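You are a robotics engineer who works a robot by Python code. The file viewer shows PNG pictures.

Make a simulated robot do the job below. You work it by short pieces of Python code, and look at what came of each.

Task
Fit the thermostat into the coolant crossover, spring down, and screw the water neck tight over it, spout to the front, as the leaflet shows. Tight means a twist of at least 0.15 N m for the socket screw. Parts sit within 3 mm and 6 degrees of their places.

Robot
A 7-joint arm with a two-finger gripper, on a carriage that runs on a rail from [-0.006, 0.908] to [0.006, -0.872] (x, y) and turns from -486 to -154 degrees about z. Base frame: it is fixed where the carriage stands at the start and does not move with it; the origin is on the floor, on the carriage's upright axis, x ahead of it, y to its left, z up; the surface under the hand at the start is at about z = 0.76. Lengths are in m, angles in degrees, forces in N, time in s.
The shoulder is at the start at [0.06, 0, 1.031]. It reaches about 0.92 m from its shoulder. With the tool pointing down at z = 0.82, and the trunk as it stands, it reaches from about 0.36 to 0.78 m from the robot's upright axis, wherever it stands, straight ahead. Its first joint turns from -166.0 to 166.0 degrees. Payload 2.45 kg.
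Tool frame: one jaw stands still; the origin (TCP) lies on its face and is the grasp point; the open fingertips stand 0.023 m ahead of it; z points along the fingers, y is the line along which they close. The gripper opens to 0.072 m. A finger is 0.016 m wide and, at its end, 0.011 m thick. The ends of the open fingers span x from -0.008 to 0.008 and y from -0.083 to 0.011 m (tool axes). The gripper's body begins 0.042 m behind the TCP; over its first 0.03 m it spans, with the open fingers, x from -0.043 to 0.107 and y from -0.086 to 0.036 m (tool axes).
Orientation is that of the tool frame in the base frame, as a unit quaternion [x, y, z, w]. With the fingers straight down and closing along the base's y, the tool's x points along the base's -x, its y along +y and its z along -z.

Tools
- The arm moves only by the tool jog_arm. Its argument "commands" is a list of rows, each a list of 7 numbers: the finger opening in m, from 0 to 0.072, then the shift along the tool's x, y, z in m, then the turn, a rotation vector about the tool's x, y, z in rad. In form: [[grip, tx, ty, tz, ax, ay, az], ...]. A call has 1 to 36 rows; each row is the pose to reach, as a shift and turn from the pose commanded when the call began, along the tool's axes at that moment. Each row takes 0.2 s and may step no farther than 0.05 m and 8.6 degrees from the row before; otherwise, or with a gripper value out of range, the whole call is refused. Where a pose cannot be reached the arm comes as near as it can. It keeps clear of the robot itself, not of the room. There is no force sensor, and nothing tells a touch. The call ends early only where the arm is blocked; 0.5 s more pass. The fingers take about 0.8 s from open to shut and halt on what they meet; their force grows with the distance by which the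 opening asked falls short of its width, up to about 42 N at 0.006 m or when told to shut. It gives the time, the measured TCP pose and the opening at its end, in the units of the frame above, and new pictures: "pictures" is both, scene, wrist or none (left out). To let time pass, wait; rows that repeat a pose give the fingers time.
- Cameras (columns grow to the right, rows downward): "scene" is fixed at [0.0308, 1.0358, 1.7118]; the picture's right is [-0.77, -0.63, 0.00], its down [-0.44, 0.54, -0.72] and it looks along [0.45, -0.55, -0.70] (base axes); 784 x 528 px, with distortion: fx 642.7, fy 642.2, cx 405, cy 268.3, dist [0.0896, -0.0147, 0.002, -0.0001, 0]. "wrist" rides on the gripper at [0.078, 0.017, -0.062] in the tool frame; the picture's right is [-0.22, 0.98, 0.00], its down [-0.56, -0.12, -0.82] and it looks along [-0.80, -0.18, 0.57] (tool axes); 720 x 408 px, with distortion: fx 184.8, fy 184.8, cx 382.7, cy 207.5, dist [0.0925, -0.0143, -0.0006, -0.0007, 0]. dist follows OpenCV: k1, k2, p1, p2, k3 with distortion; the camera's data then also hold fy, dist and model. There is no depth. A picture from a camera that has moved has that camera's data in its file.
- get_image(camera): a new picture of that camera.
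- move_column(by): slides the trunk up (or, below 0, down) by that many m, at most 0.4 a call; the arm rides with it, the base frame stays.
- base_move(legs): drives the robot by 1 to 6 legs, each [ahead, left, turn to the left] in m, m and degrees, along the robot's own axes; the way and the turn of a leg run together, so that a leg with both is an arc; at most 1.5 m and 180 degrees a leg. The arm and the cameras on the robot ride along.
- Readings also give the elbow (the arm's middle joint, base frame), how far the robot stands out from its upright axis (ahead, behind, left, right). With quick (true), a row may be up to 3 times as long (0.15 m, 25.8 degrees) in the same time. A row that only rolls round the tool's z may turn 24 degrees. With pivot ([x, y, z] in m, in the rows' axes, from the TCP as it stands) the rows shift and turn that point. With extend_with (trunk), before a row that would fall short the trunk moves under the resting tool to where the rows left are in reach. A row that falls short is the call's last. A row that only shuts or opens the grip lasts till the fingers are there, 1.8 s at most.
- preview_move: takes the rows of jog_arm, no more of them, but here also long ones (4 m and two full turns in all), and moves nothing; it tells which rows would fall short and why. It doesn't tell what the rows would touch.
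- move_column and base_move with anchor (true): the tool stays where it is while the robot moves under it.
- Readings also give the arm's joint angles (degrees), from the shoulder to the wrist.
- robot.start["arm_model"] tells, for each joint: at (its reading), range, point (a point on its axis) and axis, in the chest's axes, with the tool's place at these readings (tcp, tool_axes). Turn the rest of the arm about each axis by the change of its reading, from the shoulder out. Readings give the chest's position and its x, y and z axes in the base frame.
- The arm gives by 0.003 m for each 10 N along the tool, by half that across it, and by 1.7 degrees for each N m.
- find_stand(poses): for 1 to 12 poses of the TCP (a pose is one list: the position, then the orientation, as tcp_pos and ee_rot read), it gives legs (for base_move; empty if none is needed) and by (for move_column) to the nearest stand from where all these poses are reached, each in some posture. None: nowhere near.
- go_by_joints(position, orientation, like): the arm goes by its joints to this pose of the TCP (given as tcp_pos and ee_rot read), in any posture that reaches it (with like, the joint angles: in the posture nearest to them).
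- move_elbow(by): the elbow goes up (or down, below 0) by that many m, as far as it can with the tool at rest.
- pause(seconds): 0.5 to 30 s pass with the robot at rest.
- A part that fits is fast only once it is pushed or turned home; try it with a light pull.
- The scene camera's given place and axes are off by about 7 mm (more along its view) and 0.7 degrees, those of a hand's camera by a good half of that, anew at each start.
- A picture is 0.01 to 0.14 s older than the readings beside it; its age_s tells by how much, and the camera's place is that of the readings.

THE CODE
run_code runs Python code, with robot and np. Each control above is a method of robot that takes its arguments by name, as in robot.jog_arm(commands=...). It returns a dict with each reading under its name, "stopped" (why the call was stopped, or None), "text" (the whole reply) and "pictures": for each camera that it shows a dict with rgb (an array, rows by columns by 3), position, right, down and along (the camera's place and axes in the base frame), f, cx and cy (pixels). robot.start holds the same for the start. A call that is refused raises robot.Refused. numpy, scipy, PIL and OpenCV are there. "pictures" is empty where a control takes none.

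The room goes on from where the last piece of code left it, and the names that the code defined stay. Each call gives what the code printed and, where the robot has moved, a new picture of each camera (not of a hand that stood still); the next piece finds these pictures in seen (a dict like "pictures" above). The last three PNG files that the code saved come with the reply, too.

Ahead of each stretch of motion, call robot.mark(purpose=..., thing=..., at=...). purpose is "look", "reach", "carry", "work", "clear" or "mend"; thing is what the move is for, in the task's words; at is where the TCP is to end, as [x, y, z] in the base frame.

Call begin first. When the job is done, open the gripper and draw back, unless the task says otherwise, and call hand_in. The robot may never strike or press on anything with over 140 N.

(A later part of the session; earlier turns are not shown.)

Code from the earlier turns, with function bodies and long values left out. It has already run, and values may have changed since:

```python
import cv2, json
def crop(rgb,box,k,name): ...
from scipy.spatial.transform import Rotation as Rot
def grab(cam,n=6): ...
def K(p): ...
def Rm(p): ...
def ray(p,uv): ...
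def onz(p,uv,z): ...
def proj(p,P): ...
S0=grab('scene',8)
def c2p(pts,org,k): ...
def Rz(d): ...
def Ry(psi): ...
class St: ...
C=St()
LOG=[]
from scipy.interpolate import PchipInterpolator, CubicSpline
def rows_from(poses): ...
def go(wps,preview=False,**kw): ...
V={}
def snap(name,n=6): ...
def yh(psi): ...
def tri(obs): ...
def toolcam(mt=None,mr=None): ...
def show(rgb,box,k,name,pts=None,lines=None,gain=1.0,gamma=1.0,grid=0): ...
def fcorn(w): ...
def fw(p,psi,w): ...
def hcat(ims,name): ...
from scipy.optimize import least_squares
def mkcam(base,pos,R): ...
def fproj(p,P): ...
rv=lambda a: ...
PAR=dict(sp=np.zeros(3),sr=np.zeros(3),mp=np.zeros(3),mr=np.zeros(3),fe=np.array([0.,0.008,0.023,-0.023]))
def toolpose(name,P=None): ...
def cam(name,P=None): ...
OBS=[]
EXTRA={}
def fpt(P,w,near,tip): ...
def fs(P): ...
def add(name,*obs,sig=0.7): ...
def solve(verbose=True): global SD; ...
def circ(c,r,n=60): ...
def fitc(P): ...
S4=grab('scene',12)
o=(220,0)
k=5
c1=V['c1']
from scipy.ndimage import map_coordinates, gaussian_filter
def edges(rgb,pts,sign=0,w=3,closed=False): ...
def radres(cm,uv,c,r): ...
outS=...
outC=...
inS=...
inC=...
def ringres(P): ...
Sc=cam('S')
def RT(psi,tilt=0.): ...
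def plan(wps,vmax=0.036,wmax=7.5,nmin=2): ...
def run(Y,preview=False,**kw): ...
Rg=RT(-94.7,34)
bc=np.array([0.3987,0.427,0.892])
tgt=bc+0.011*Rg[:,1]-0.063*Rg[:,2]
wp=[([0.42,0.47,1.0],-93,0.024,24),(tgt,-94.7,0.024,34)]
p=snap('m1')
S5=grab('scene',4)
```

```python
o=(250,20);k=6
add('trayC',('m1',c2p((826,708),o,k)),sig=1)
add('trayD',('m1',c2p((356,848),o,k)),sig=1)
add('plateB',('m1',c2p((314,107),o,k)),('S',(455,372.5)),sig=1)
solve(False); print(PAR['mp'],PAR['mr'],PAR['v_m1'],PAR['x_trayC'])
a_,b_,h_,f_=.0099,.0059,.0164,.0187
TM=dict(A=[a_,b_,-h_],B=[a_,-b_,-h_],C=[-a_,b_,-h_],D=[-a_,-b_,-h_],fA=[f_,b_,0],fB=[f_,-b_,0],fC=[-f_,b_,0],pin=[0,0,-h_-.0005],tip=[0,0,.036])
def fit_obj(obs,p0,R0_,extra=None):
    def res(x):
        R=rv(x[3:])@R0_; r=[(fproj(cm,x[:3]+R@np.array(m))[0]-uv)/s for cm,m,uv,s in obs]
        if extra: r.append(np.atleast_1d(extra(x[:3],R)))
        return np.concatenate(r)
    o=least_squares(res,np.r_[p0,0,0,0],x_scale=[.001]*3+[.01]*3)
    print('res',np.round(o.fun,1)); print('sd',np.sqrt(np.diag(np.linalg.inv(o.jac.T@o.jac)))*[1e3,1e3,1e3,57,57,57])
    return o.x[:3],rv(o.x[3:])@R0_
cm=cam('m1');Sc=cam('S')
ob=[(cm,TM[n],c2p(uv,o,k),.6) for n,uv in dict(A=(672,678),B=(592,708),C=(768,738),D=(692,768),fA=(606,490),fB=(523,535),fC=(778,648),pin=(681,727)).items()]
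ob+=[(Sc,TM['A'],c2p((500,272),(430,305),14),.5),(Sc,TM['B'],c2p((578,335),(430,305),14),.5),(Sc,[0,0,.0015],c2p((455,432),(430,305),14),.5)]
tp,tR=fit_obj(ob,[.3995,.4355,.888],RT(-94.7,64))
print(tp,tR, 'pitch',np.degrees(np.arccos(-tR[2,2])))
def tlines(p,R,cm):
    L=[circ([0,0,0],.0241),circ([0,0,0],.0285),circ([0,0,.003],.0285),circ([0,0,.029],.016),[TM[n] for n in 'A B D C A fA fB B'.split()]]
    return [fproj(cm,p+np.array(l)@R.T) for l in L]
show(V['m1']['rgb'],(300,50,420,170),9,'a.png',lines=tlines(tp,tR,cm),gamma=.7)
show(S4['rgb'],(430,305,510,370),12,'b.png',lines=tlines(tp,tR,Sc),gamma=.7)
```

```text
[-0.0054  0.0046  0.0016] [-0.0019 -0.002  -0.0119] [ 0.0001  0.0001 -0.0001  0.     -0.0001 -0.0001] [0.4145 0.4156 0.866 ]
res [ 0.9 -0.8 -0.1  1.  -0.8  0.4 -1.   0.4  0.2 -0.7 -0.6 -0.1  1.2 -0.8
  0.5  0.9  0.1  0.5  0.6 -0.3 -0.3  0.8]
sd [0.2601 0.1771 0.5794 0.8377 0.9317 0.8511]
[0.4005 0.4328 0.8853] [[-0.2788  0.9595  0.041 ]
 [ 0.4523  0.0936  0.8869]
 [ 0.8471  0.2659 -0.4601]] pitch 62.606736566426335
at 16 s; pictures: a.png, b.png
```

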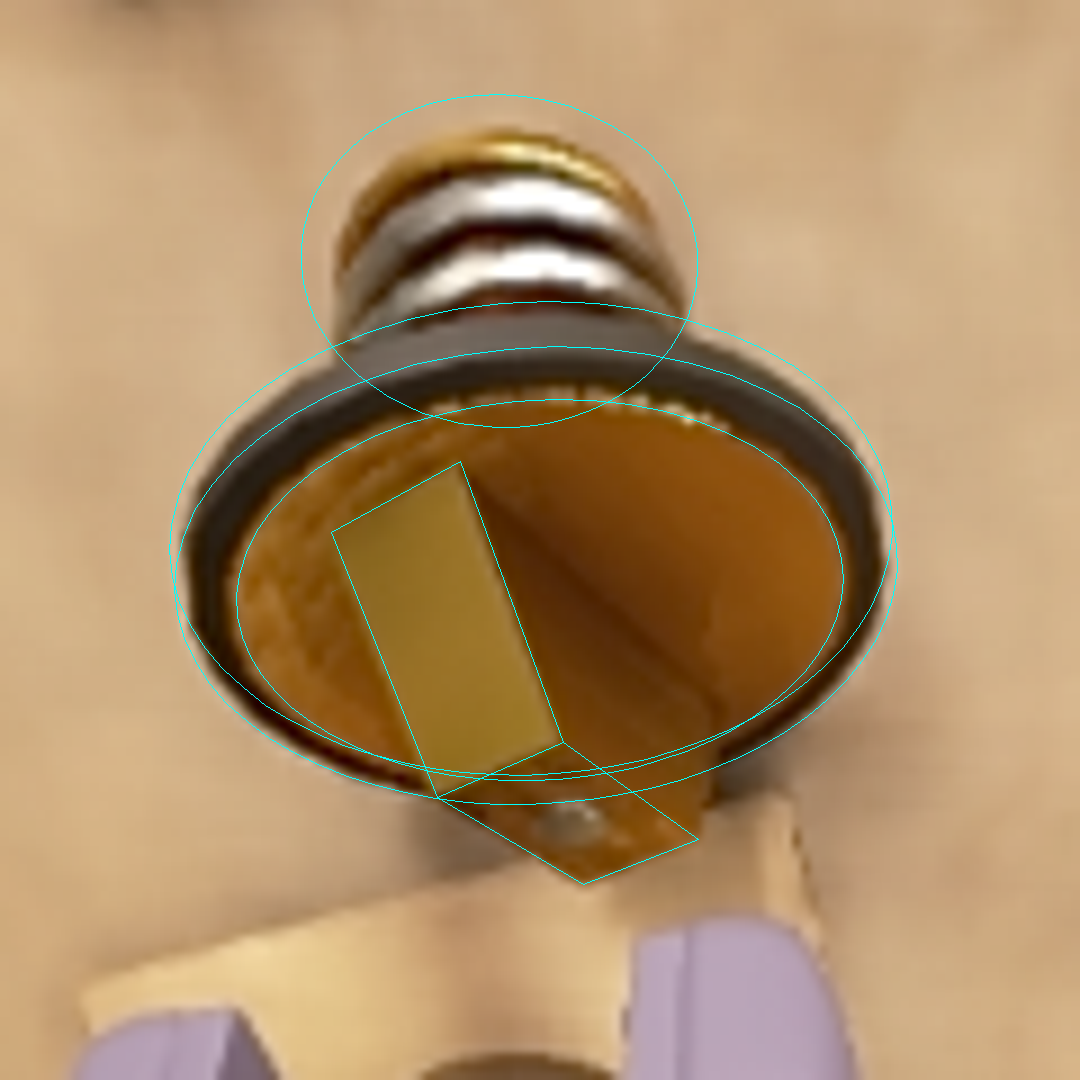

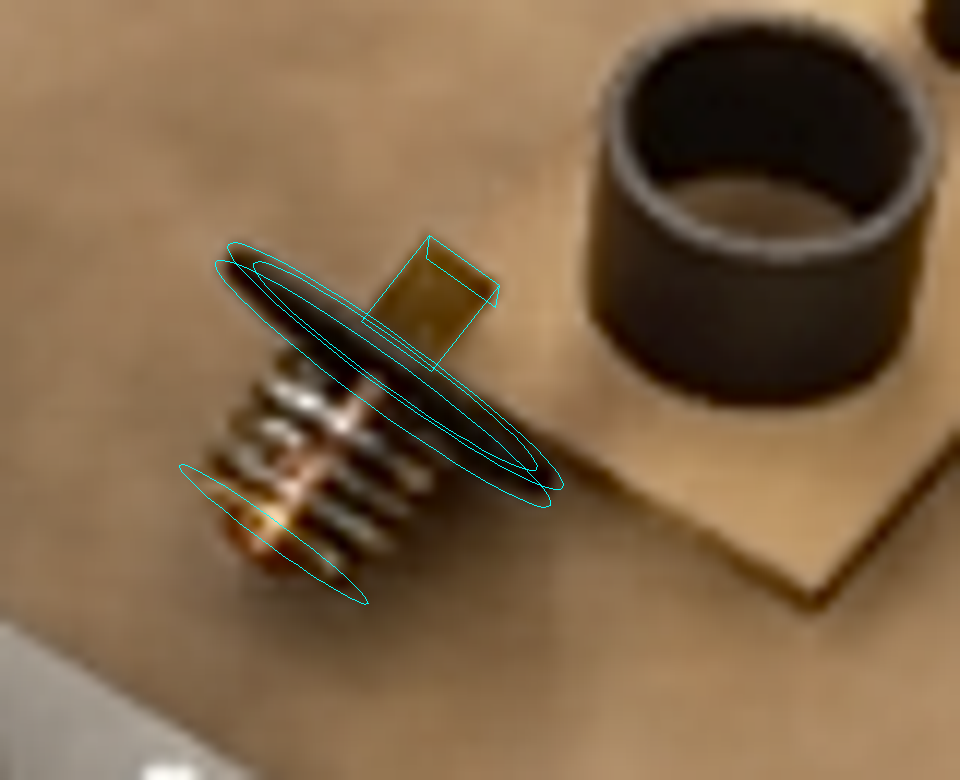

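```python
def box(x,y,z,n=7):
    g=np.stack(np.meshgrid(np.linspace(*x,n),np.linspace(*y,n*2),np.linspace(*z,n*2)),-1).reshape(-1,3); return g
def hand(w):
    return dict(fix=np.r_[box((-.008,.008),(0,.011),(0,.023)),box((-.009,.009),(0,.015),(-.042,0))],
      mov=np.r_[box((-.008,.008),(-w-.011,-w),(0,.023)),box((-.009,.009),(-w-.015,-w),(-.02,0)),box((-.01,.01),(-w-.022,-w),(-.042,-.02))],
      body=box((-.025,.025),(-.086,.036),(-.072,-.042)),ring=box((-.045,.045),(-.045,.045),(-.12,-.065)),cam=box((.06,.107),(0,.036),(-.09,-.042)))
def dcyl(P,c,r,ztop):
    d=np.linalg.norm(P[:,:2]-np.array(c),axis=1)-r; h=P[:,2]-ztop
    return np.where((d>0)&(h>0),np.hypot(d,h),np.maximum(d,h)).min()
def clear(p,R,w,obst):
    return {n:{k:round(dcyl(p+P@R.T,*o)*1e3) for k,o in obst.items() if dcyl(p+P@R.T,*o)<.02} for n,P in hand(w).items()}
OB=dict(cup=((.378,.3755),.026,.903),s1=((.3784,.3114),.0115,.897),table=((0,0),9,.867))
def grasp(beta,gap=0.,back=0.):
    R=tR@Rot.from_euler('y',-beta,degrees=True).as_matrix(); b=np.radians(beta)
    tipc=np.array([-.006*np.sin(b),.006+gap,-.001-.008*np.sin(b)])
    return tp+tR@tipc-(0.023+back)*R[:,2],R
for beta in (28,33,38,43):
    for gap,w in ((.003,.018),(0,.0155),(0,.012)):
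        p,R=grasp(beta,gap); print(beta,gap,w,p,clear(p,R,w,OB))
```

```text
28 0.003 0.018 [0.4059 0.415  0.906 ] {'fix': {'cup': 14, 'table': 16}, 'mov': {'cup': -2, 'table': 9}, 'body': {'cup': 9}, 'ring': {}, 'cam': {}}
28 0 0.0155 [0.403  0.4147 0.9052] {'fix': {'cup': 12, 'table': 15}, 'mov': {'cup': -2, 'table': 8}, 'body': {'cup': 10}, 'ring': {}, 'cam': {}}
28 0 0.012 [0.403  0.4147 0.9052] {'fix': {'cup': 12, 'table': 15}, 'mov': {'cup': -2, 'table': 9}, 'body': {'cup': 10}, 'ring': {}, 'cam': {}}
33 0.003 0.018 [0.4055 0.4159 0.9069] {'fix': {'cup': 15, 'table': 17}, 'mov': {'cup': -1, 'table': 9}, 'body': {'cup': 14}, 'ring': {}, 'cam': {}}
33 0 0.0155 [0.4026 0.4157 0.9061] {'fix': {'cup': 13, 'table': 16}, 'mov': {'cup': -1, 'table': 9}, 'body': {'cup': 14}, 'ring': {}, 'cam': {}}
33 0 0.012 [0.4026 0.4157 0.9061] {'fix': {'cup': 13, 'table': 16}, 'mov': {'cup': 0, 'table': 10}, 'body': {'cup': 14}, 'ring': {}, 'cam': {}}
38 0.003 0.018 [0.4052 0.417  0.9076] {'fix': {'cup': 17, 'table': 17}, 'mov': {'cup': 1, 'table': 10}, 'body': {'cup': 18}, 'ring': {}, 'cam': {}}
38 0 0.0155 [0.4023 0.4167 0.9068] {'fix': {'cup': 15, 'table': 16}, 'mov': {'cup': 1, 'table': 9}, 'body': {'cup': 18}, 'ring': {}, 'cam': {}}
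38 0 0.012 [0.4023 0.4167 0.9068] {'fix': {'cup': 15, 'table': 16}, 'mov': {'cup': 1, 'table': 10}, 'body': {'cup': 18}, 'ring': {}, 'cam': {}}
43 0.003 0.018 [0.4049 0.4182 0.9082] {'fix': {'cup': 18, 'table': 18}, 'mov': {'cup': 3, 'table': 10}, 'body': {}, 'ring': {}, 'cam': {}}
43 0 0.0155 [0.402  0.4179 0.9074] {'fix': {'cup': 16, 'table': 17}, 'mov': {'cup': 3, 'table': 10}, 'body': {}, 'ring': {}, 'cam': {}}
43 0 0.012 [0.402  0.4179 0.9074] {'fix': {'cup': 16, 'table': 17}, 'mov': {'cup': 3, 'table': 11}, 'body': {}, 'ring': {}, 'cam': {}}
at 16 s; pictures: none, as the robot has not moved
```

```python
def gplan(wps,vmax=0.03,wmax=7.3,nmin=2):
    X=[[*C.p,0,0,0,C.g]]
    for p,R,g in wps: X.append([*p,*Rot.from_matrix(R@C.R.T).as_rotvec(degrees=True),g])
    X=np.array(X,float); dn=lambda Y,a,b:np.linalg.norm(np.diff(Y[:,a:b],axis=0),axis=1)
    d=np.maximum(np.maximum(dn(X,0,3)/vmax,dn(X,3,6)/wmax),1e-3); s=np.r_[0,np.cumsum(d)]; f=PchipInterpolator(s,X)
    n=max(nmin,int(np.ceil(s[-1])))
    while True:
        u=np.arange(n+1)/n; a=min(0.5,2.5/n)
        v=np.where(u<a,u*u/(2*a),np.where(u>1-a,(1-a)-(1-u)**2/(2*a),u-a/2))/(1-a); Y=f(v*s[-1])
        if dn(Y,0,3).max()<=min(.049,vmax*1.25) and dn(Y,3,6).max()<=min(8.4,wmax*1.14): break
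        n+=1
    g=C.g; gend=X[-1,6]; out=[]
    for y in Y[1:]:
        if abs(y[6]-gend)<0.0035 and abs(gend-g)>1e-9: g=gend
        elif abs(y[6]-g)>=0.0035: g=round(y[6],4)
        out.append((g,y[:3].copy(),Rot.from_rotvec(y[3:6],degrees=True).as_matrix()@C.R))
    return out
def grun(P,preview=False,**kw):
    if preview: print(robot.preview_move(commands=rows_from(P[:36]))['text']); return
    for i in range(0,len(P),36):
        y=P[i:i+36]; out=robot.jog_arm(commands=rows_from(y),**kw)
        C.g,C.p,C.R=y[-1][0],np.array(y[-1][1]),Rot.from_matrix(y[-1][2]).as_matrix()
        C.psi=np.degrees(np.arctan2(C.R[1,1],C.R[0,1]))-90; C.t=0.
        LOG.append((C.p.copy(),C.psi,np.array(out['tcp_pos']),np.array(out['ee_rot'])))
        e=Rot.from_matrix(Rot.from_quat(out['ee_rot']).as_matrix()@C.R.T).as_rotvec(degrees=True)
        print('rows',len(y),'t',out['time_s'],'cmd',C.p,round(C.psi,2),'err mm',np.round((np.array(out['tcp_pos'])-C.p)*1e3,1),'deg',np.round(e,2),'w',out['width'],'j',out['joint angles'],'stopped',out['stopped'])
        if out['stopped']: print(out['text']); break
    return out
BETA=41
def grasp(beta,gap=0.,back=0.):
    R=tR@Rot.from_euler('y',-beta,degrees=True).as_matrix(); b=np.radians(beta)
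    tipc=np.array([-.0022,.006+gap,-.0008-.008*np.sin(b)])
    return tp+tR@tipc-(0.023+back)*R[:,2],R
for back in (0,.01,.02,.03): print(clear(*grasp(BETA,.0035,back),.019,OB))
pa,Rg=grasp(BETA,.0035,.017)
P=gplan([(grasp(BETA,.0035,.028)[0],Rg,.019),(pa,Rg,.019)],vmax=.012)
grun(P,True); grun(P)
p=snap('m2'); show(p['rgb'],(290,70,440,220),8,'a.png',lines=tlines(tp,tR,cam('m2')),gamma=.7)
```

```text
{'fix': {'cup': 19, 'table': 19}, 'mov': {'cup': 4, 'table': 11}, 'body': {}, 'ring': {}, 'cam': {}}
{'fix': {'cup': 20}, 'mov': {'cup': 4}, 'body': {}, 'ring': {}, 'cam': {}}
{'fix': {'cup': 20}, 'mov': {'cup': 5}, 'body': {}, 'ring': {}, 'cam': {}}
{'fix': {'cup': 20}, 'mov': {'cup': 5}, 'body': {}, 'ring': {}, 'cam': {}}
every row is in reach
rows 7 t 18.1 cmd [0.4014 0.4124 0.9249] -84.43 err mm [-1.   1.  -0.1] deg [ 0.1  -0.   -0.21] w 0.0194 j [-4.4, 27.6, -32.9, 139.1, 60.6, 49.1, -23.1] stopped None
at 18 s; pictures: scene, wrist, a.png
```

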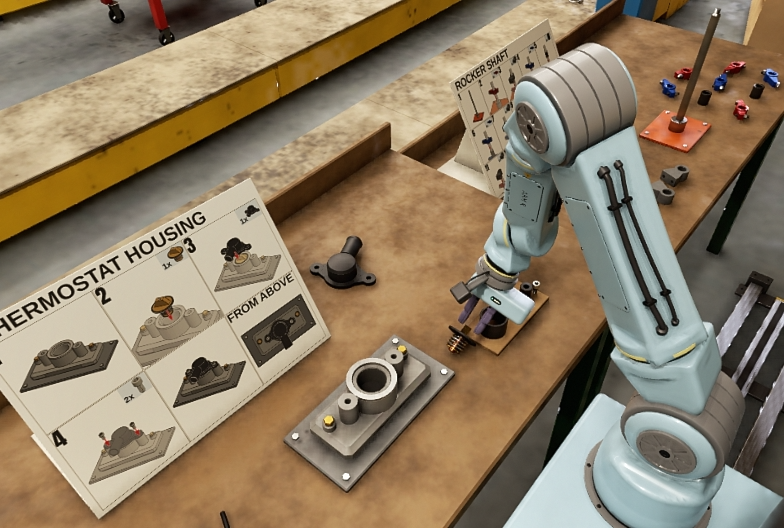

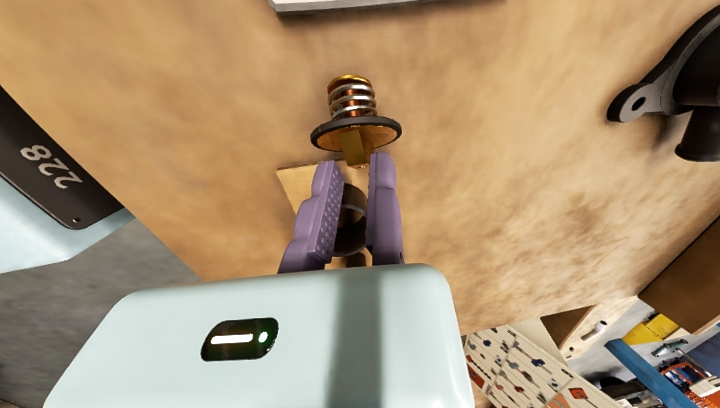

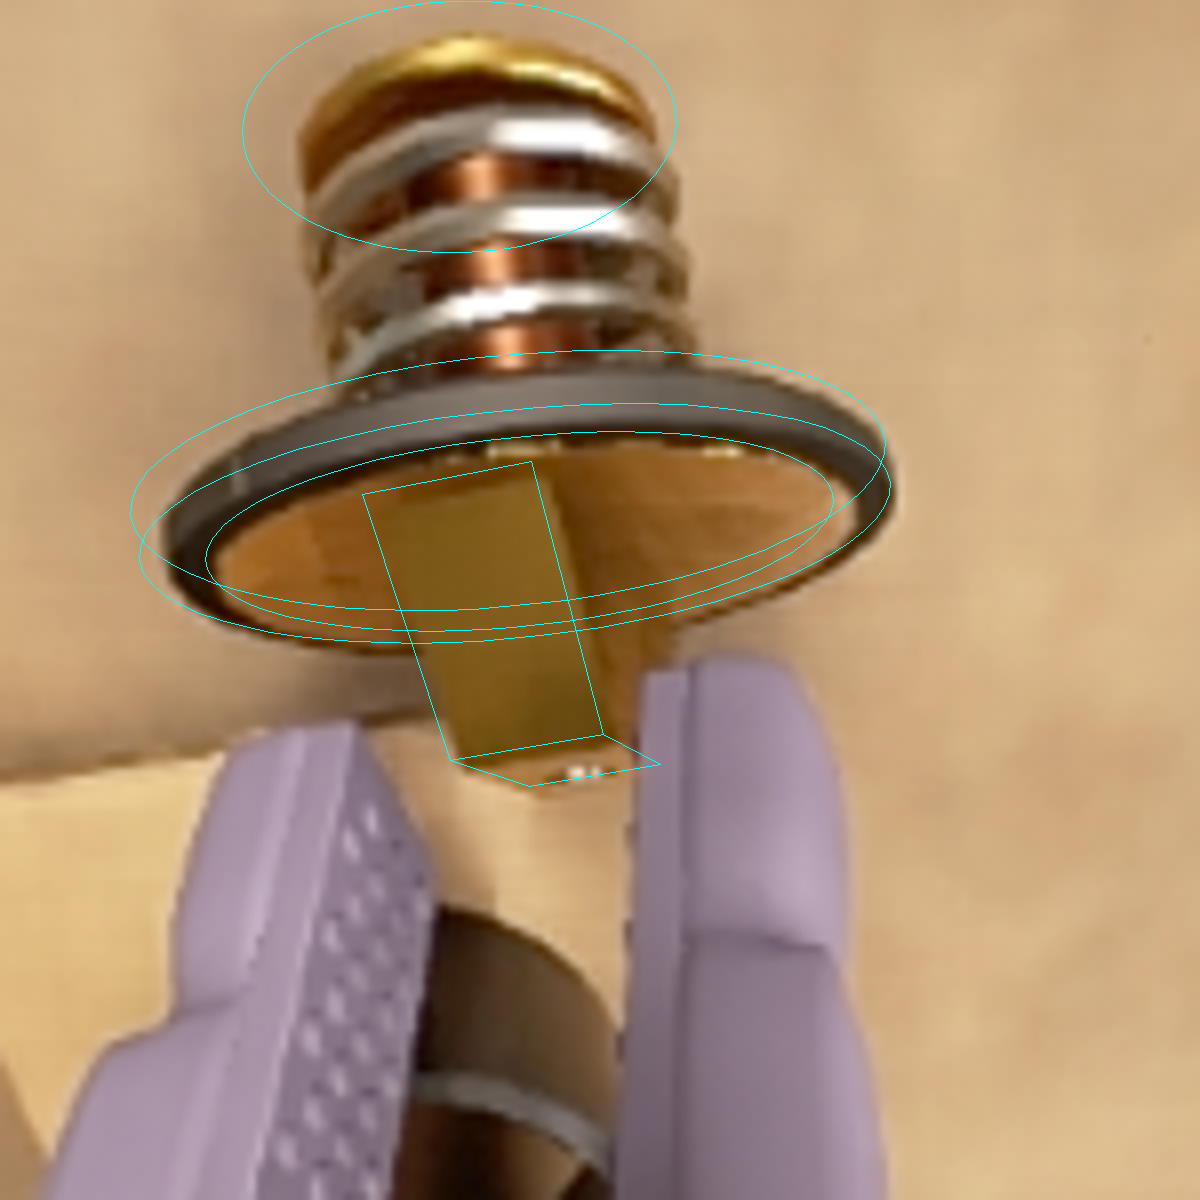

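```python
cm=cam('m2');o=(290,70);k=8
ob2=[(cm,TM[n],c2p(uv,o,k),.5) for n,uv in dict(A=(613,747),B=(460,768),fA=(549,472),fB=(378,505),D=(540,797)).items()]
tp0,tR0=tp.copy(),tR.copy()
tp,tR=fit_obj(ob2,tp0,tR0,lambda p,R:np.r_[(p-tp0)/.001,Rot.from_matrix(R@tR0.T).as_rotvec()/.015])
print((tp-tp0)*1e3,Rot.from_matrix(tR@tR0.T).as_rotvec(degrees=True))
p1,Rg=grasp(BETA,.003,.004); p2,_=grasp(BETA,.0003,0)
print(clear(p1,Rg,.019,OB),clear(p2,Rg,.019,OB))
P=gplan([(p1,Rg,.019),(p2,Rg,.019)],vmax=.006)
P[-1]=(.015,p2,Rg); P+=[(0.,p2,Rg),(0.,p2,Rg)]
grun(P)
p=snap('m3'); show(p['rgb'],(290,70,440,220),8,'a.png',lines=tlines(tp,tR,cam('m3')),gamma=.7)
```

```text
res [ 0.4 -0.4  0.4  0.4 -0.6  0.3 -0.1 -0.2 -0.4 -0.4  0.8 -0.8  0.4 -0.2
 -0.  -0.6]
sd [0.2074 0.2893 0.7831 0.6095 0.689  0.5032]
[ 0.7702 -0.8248  0.3689] [-0.1979 -0.027  -0.5434]
{'fix': {'cup': 18}, 'mov': {'cup': 3, 'table': 15}, 'body': {}, 'ring': {}, 'cam': {}} {'fix': {'cup': 17, 'table': 19}, 'mov': {'cup': 3, 'table': 11}, 'body': {}, 'ring': {}, 'cam': {}}
rows 6 t 19.9 cmd [0.4026 0.4177 0.9091] -84.92 err mm [ 0.3 -0.2  0.5] deg [ 0.29  0.02 -0.17] w 0.0108 j [-4.0, 29.8, -31.5, 139.6, 65.2, 48.3, -26.3] stopped None
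at 20 s; pictures: scene, wrist, a.png
```

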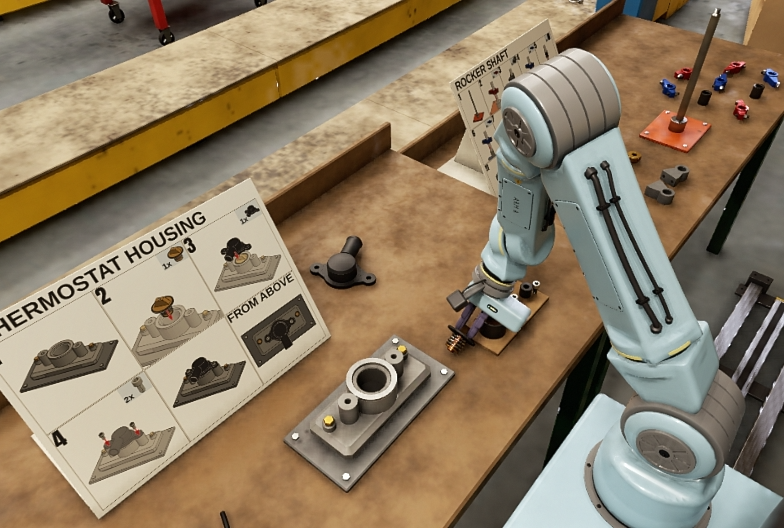

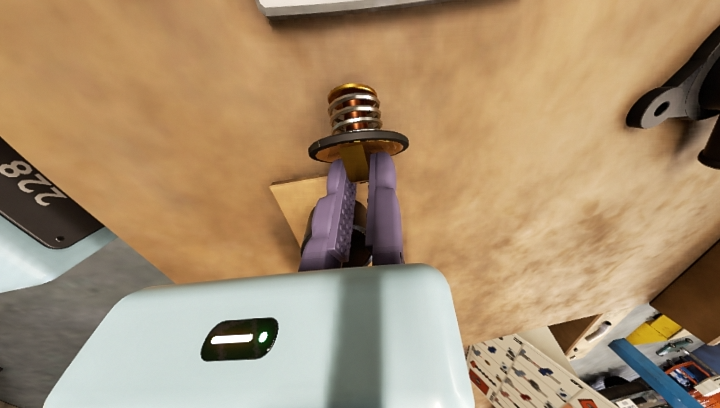

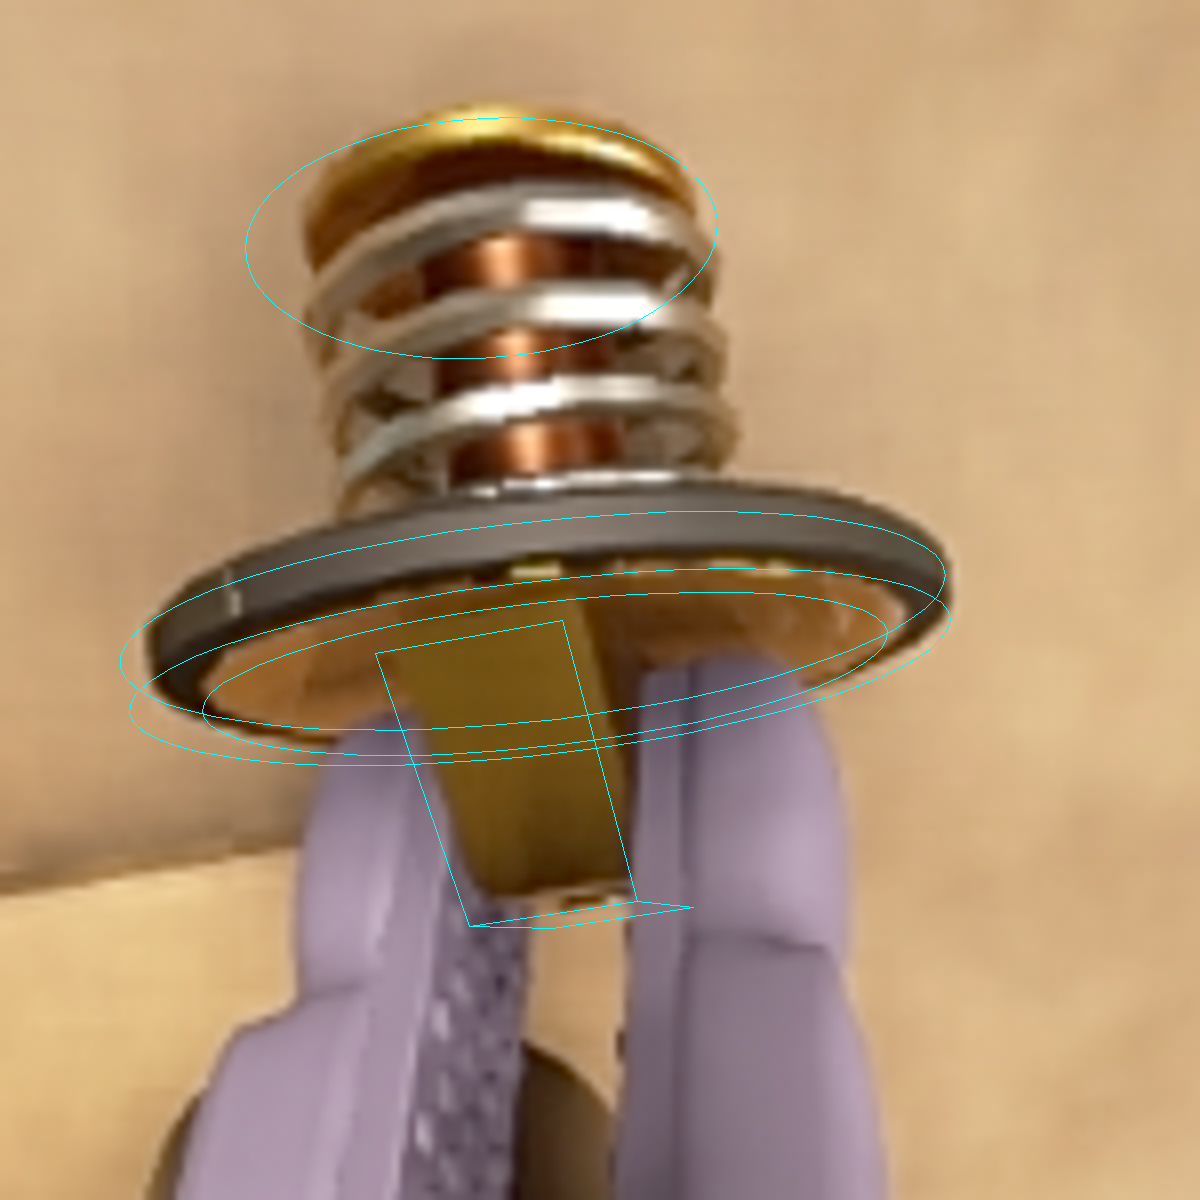

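```python
P=gplan([(C.p+[0.002,0,0.02],C.R,0.),(C.p+[0.008,0.01,0.06],C.R,0.)],vmax=.014)
grun(P)
p=snap('m4')
hcat([show(V['m3']['rgb'],(295,70,425,200),6,None,gamma=.7),show(p['rgb'],(295,70,425,200),6,None,gamma=.7)],'a.png')
```

```text
rows 6 t 21.6 cmd [0.4106 0.4277 0.9691] -84.92 err mm [-0.6 -0.8 -0.5] deg [ 0.29  0.02 -0.17] w 0.0108 j [-10.3, 20.6, -35.6, 136.7, 50.2, 49.5, -8.0] stopped None
at 22 s; pictures: scene, wrist, a.png
```

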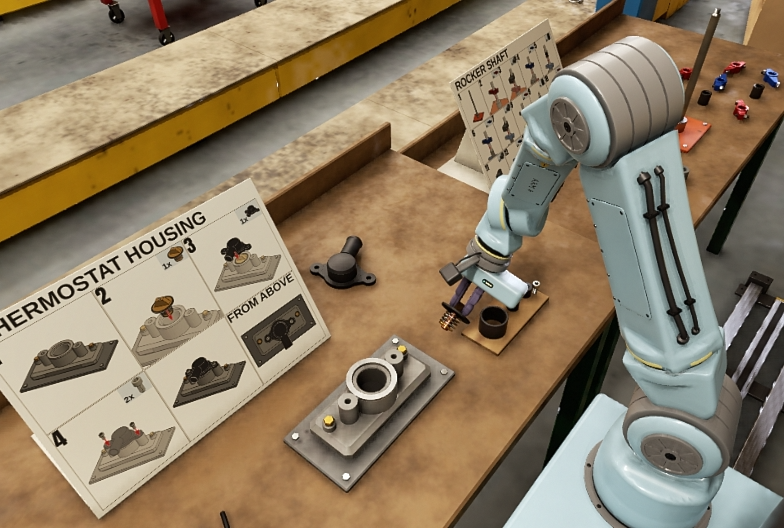

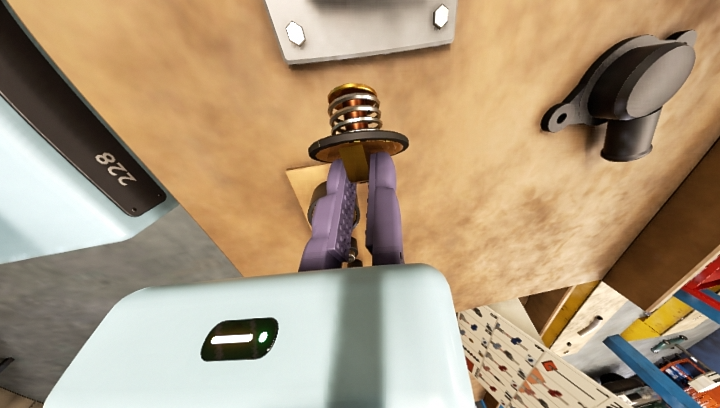

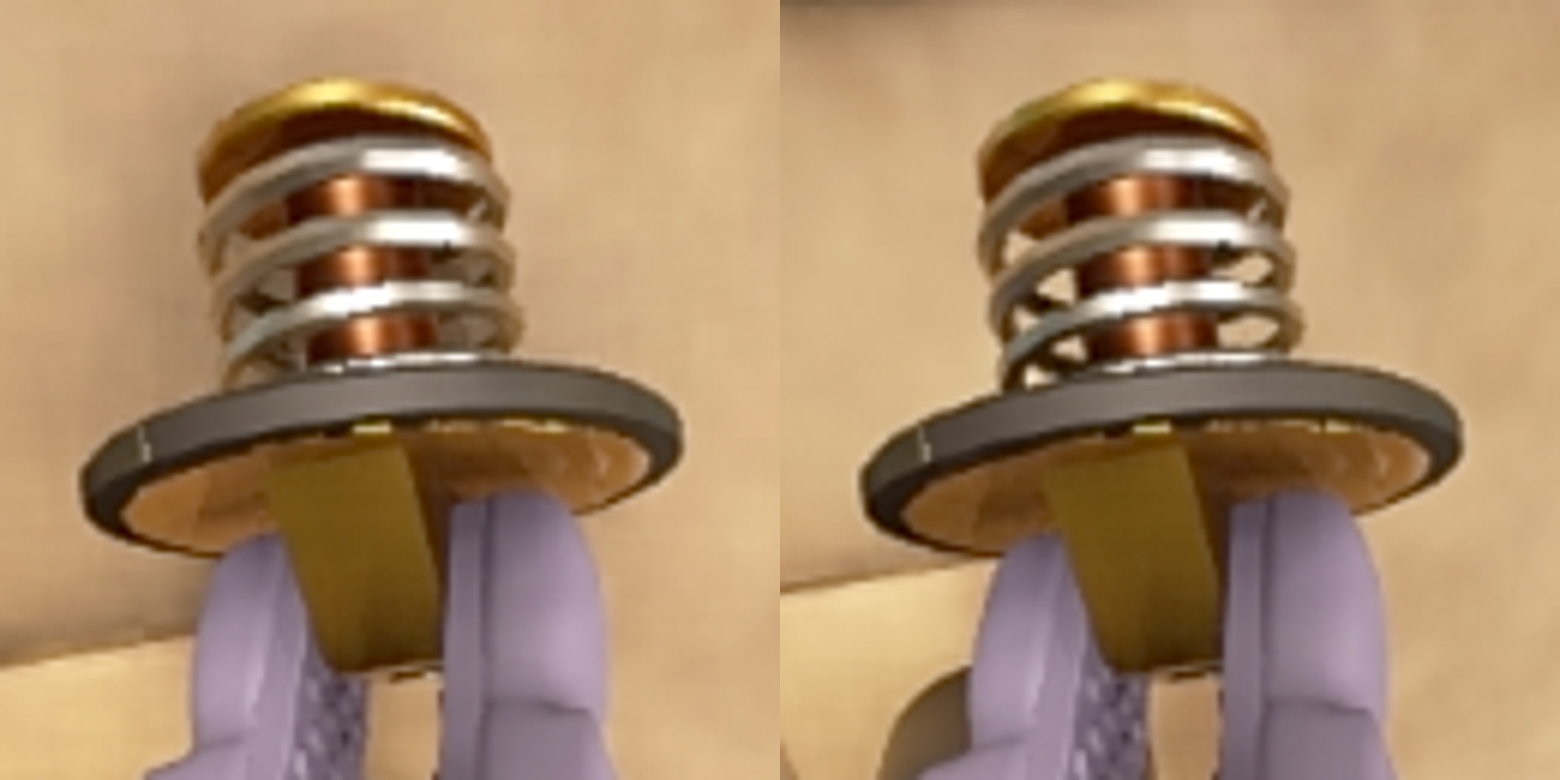

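```python
def cres(cm,uv,p,R,r,z):
    c=fproj(cm,p+circ([0,0,z],r,361)@R.T); a=c[:-1]; t=np.diff(c,axis=0); L=np.linalg.norm(t,axis=1); t/=L[:,None]
    out=[]
    for q in uv:
        i=np.linalg.norm((a+c[1:])/2-q,axis=1).argmin(); d=q-a[i]; out.append(d[0]*t[i,1]-d[1]*t[i,0])
    return np.array(out)
def refine(rgb,cm,p,R,r,z,uv,sign=1,w=2):
    # move clicked points to the nearest strong edge along the circle's normal
    c=fproj(cm,p+circ([0,0,z],r,181)@R.T); t=np.gradient(c,axis=0); t/=np.linalg.norm(t,axis=1)[:,None]; n=np.c_[-t[:,1],t[:,0]]
    if ((c-c.mean(0))*n).sum()<0:n=-n
    g=gaussian_filter(rgb.astype(np.float32).mean(2),.4); s=np.arange(-w,w+.01,.05); out=[]
    for q in uv:
        i=np.linalg.norm(c-q,axis=1).argmin(); Q=(q+s[:,None]*n[i]).astype(np.float32)
        v=cv2.remap(g,Q[None,:,0],Q[None,:,1],cv2.INTER_CUBIC)[0]; d=gaussian_filter(np.gradient(v),6)*sign; out.append(Q[d.argmax()])
    return np.array(out,float)
D={'m1':dict(o=(300,50),k=9,top=[(260,400),(340,347),(780,365),(850,430),(200,470),(820,398),(295,372)],low=[(200,660),(270,740),(380,785),(760,745),(850,660)],cap=[(345,240),(400,165),(500,130),(600,160),(655,225)]),
'm2':dict(o=(290,70),k=8,top=[(200,485),(250,450),(300,420),(740,375),(780,385),(820,402),(865,430)],low=[(200,612),(300,645),(380,655),(720,608),(830,560)],cap=[(303,140),(380,62),(490,35),(590,60),(645,110)]),
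'm3':dict(o=(290,70),k=8,top=[(190,600),(240,570),(290,548),(780,483),(850,498),(900,520),(930,540)],low=[(190,712),(240,732),(290,742),(830,680),(880,660),(920,635)],cap=[(310,205),(400,130),(520,102),(620,128),(685,185)])}
pt3,Rt3=toolpose('m3'); hp0=Rt3.T@(tp-pt3); hR0=Rt3.T@tR
init={'m1':(tp0,tR0),'m2':(tp,tR),'m3':(hp0,hR0)}; cms={'m1':cam('m1'),'m2':cam('m2'),'m3':cam('T')}
for v,d in D.items():
    for n,z in (('top',.003),('low',0)): d[n+'e']=refine(V[v]['rgb'],cms[v],*init[v],.0275,z,c2p(d[n],d['o'],d['k']))
    d['cape']=c2p(d['cap'],d['o'],d['k'])
pts={'m1':[(m,uv) for c_,m,uv,s in ob[:8]],'m2':[(m,uv) for c_,m,uv,s in ob2],'m3':[(TM[n],c2p(uv,(290,70),8)) for n,uv in dict(fA=(578,595),fB=(393,622),B=(487,895)).items()]}
def res(x):
    r2,t,r3,L=x[:4]; r=[]
    for i,v in enumerate(D):
        y=x[4+6*i:10+6*i]; p=init[v][0]+y[:3]; R=rv(y[3:])@init[v][1]; d=D[v]; cm=cms[v]
        r+=[cres(cm,d['tope'],p,R,r2,t)/.3,cres(cm,d['lowe'],p,R,r2,0)/.3,cres(cm,d['cape'],p,R,r3,L)/.6]+[(fproj(cm,p+R@np.array(m))[0]-uv)/.6 for m,uv in pts[v]]
        if v=='m3': r+=[R[[0,2],1]/.01,[(p[1]+.0056)/.0005]]
        else: r+=[y[:3]/.0007]
    return np.concatenate(r)
o_=least_squares(res,np.r_[.0275,.003,.0135,.028,np.zeros(18)],x_scale=.001)
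print(o_.x[:4],np.sqrt((o_.fun**2).mean())); print(np.sqrt(np.diag(np.linalg.inv(o_.jac.T@o_.jac)))[-6:]*[1e3,1e3,1e3,57,57,57])
y=o_.x[-6:]; hp=hp0+y[:3]; hR=rv(y[3:])@hR0; print(hp,Rot.from_matrix(hR).as_rotvec(degrees=True))
TD=o_.x[:4]
def tlines(p,R,cm):
    L=[circ([0,0,0],TD[0]),circ([0,0,TD[1]],TD[0]),circ([0,0,TD[3]],TD[2]),[TM[n] for n in 'A B D C A fA fB B'.split()]]
    return [fproj(cm,p+np.array(l)@R.T) for l in L]
show(V['m4']['rgb'],(295,70,425,200),8,'a.png',lines=tlines(hp,hR,cam('T')),gamma=.7)
S6=grab('scene',6); pt,Rt=toolpose('m4'); show(S6['rgb'],(425,280,490,345),14,'b.png',lines=tlines(pt+Rt@hp,Rt@hR,cam('S')),gamma=.7)
def place_pose(hp,hR,p,R): 
    Rt=R@hR.T; return p-Rt@hp,Rt
Bc=PAR['x_bore'].copy(); print(Bc)
pp,Rp=place_pose(hp,hR,Bc+[0,0,.045],Ry(-89.2)); print(pp)
grun(gplan([(np.array([.425,.52,1.03]),Rot.from_rotvec(Rot.from_matrix(Rp@C.R.T).as_rotvec()*.45).as_matrix()@C.R,0),(pp,Rp,0),(pp-[0,0,.045],Rp,0)]),True)
```

```text
[0.0273 0.0035 0.013  0.0301] 1.0633782326251595
[0.3055 0.1395 0.4024 0.3041 0.2617 0.3545]
[ 0.0057 -0.0056  0.0279] [ 0.0087 39.7642  0.3995]
[0.4353 0.6212 0.9346]
[0.4406 0.6348 1.0047]
every row is in reach
at 22 s; pictures: scene, wrist, a.png, b.png
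```

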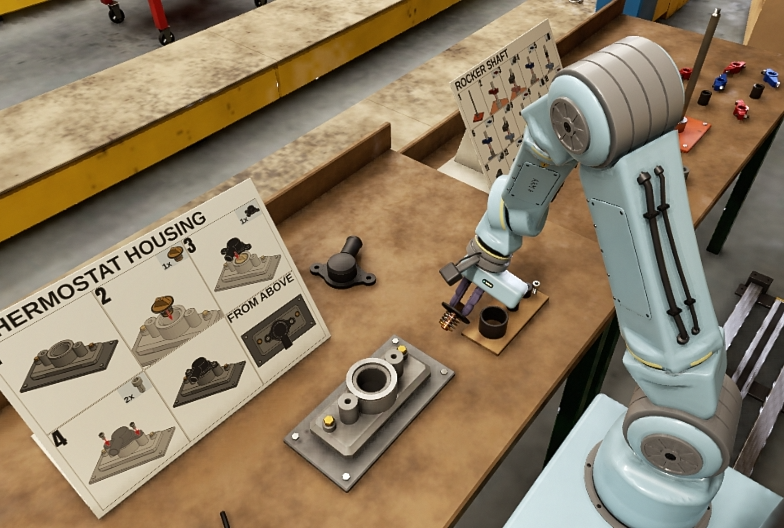

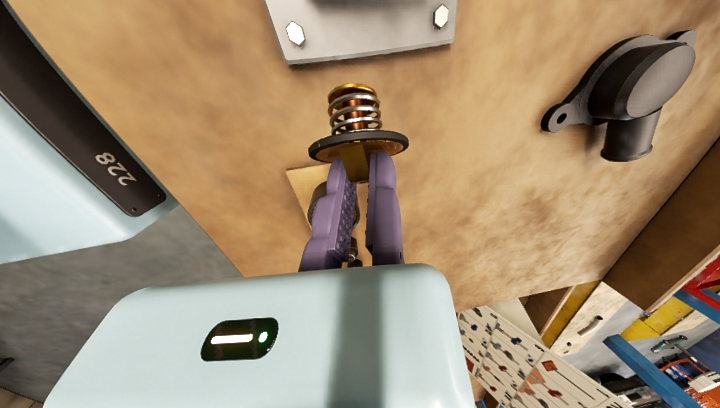

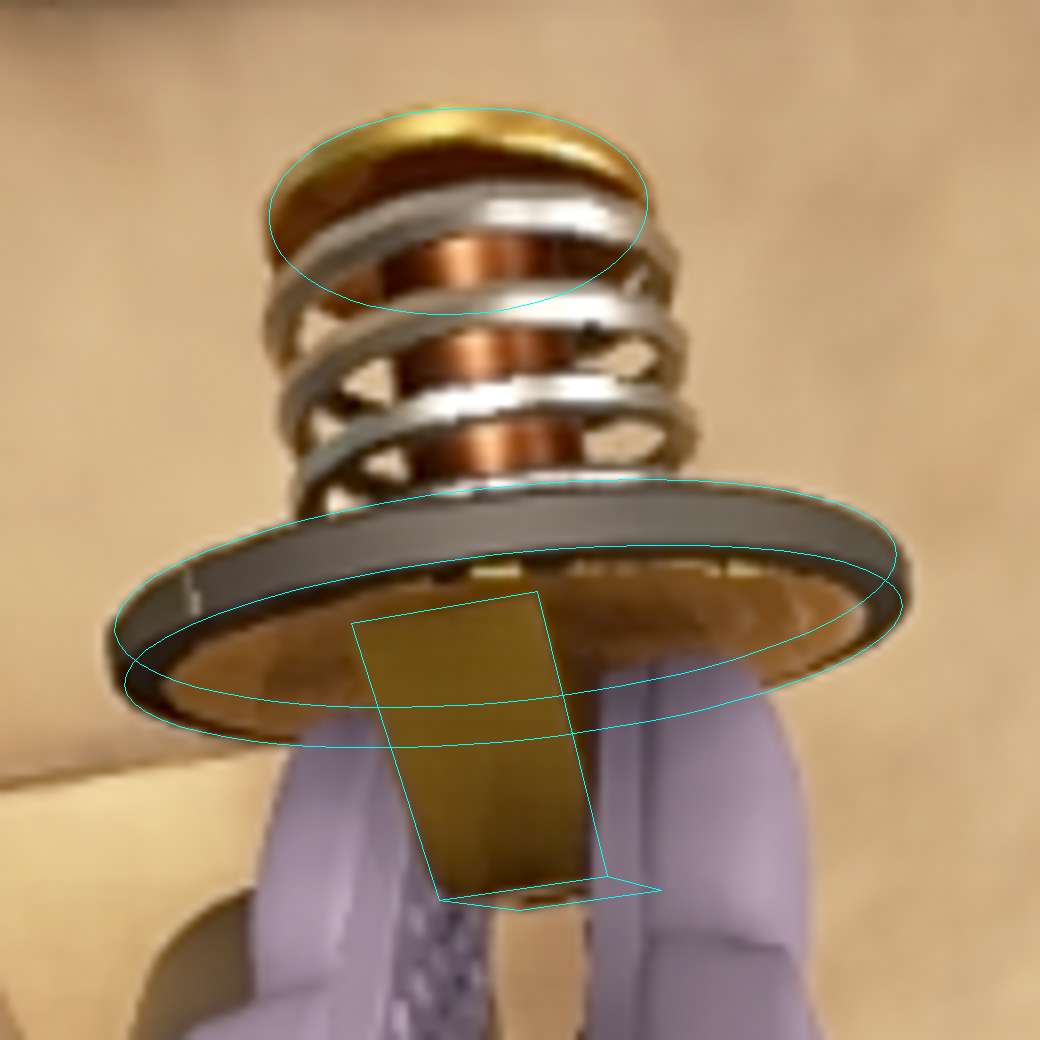

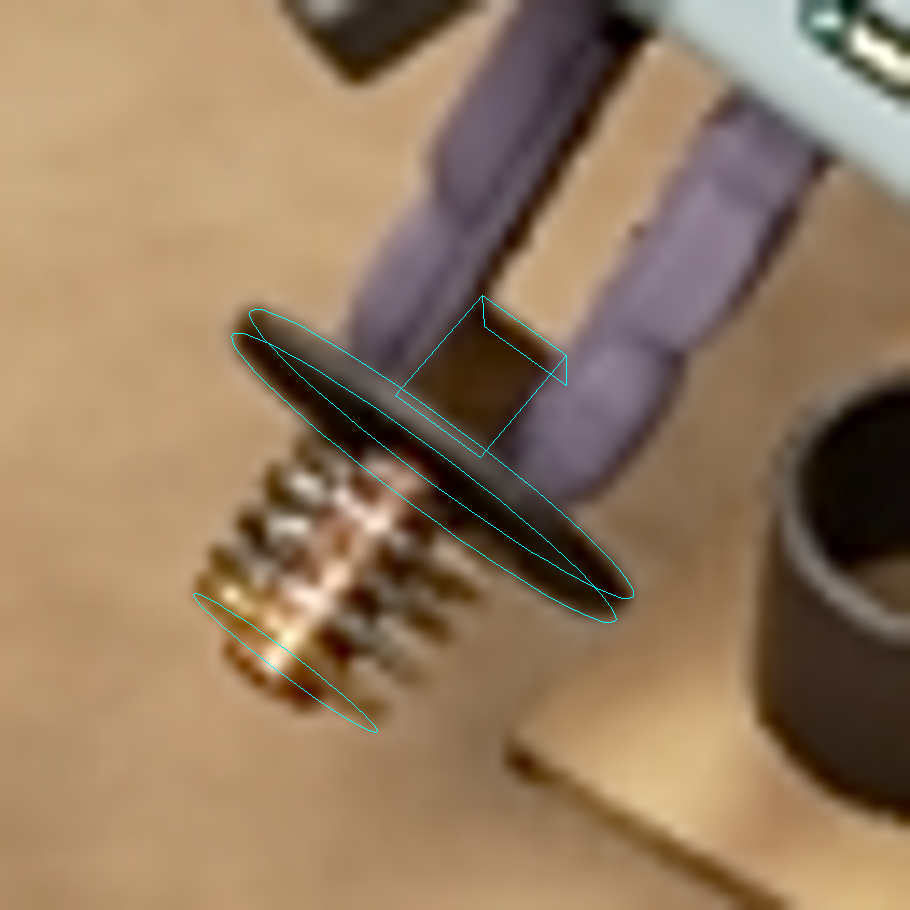

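```python
def slerp(Ra,Rb,u): return Rot.from_rotvec(Rot.from_matrix(Rb@Ra.T).as_rotvec()*u).as_matrix()@Ra
pp,Rp=place_pose(hp,hR,Bc+[0,0,.040],Ry(-89.2))
P=gplan([(np.array([.42,.49,1.015]),slerp(C.R,Rp,.35),0),(pp+[-.002,-.03,.025],slerp(C.R,Rp,.9),0),(pp,Rp,0)],vmax=.024,wmax=6)
for g,p,R in P: print(p+R@(hp+hR@[0,0,.034]),end=' ')
robot.mark(purpose='carry',thing='thermostat',at=list(pp-[0,0,.04]))
grun(P)
p=snap('c2'); pt,Rt=toolpose('c2'); cm=cam('c2')
def blines(cm):
    c=PAR['x_bore'];r=PAR['r_bore']
    return [fproj(cm,l) for l in (circ(c,r[0]),circ(c,.029),circ(c-[0,0,r[2]],r[1]),circ(PAR['x_bossL'],.0045),circ(PAR['x_bossR'],.0045))]
show(p['rgb'],(270,20,450,200),7,'a.png',lines=tlines(hp,hR,cam('T'))+blines(cm),gamma=.8)
S6=grab('scene',6); show(S6['rgb'],(325,320,420,420),11,'b.png',lines=tlines(pt+Rt@hp,Rt@hR,cam('S')),gamma=.7)
```

```text
[0.4128 0.4749 0.9305] [0.4143 0.4823 0.9383] [0.4167 0.4943 0.9496] [0.4192 0.5071 0.958 ] [0.4217 0.5204 0.9605] [0.4246 0.5344 0.9609] [0.4277 0.549  0.9616] [0.4306 0.5639 0.9624] [0.4329 0.5791 0.9634] [0.4344 0.5944 0.9643] [0.4351 0.6089 0.9568] [0.4352 0.6181 0.9447] [0.4353 0.6212 0.9406] rows 13 t 24.8 cmd [0.4406 0.6348 0.9997] -88.83 err mm [-0.6  2.2  1.2] deg [ 0.15 -0.06  0.19] w 0.0108 j [-78.3, 46.8, -63.5, 110.2, -15.1, 69.4, 86.2] stopped None
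at 25 s; pictures: scene, wrist, a.png, b.png
```

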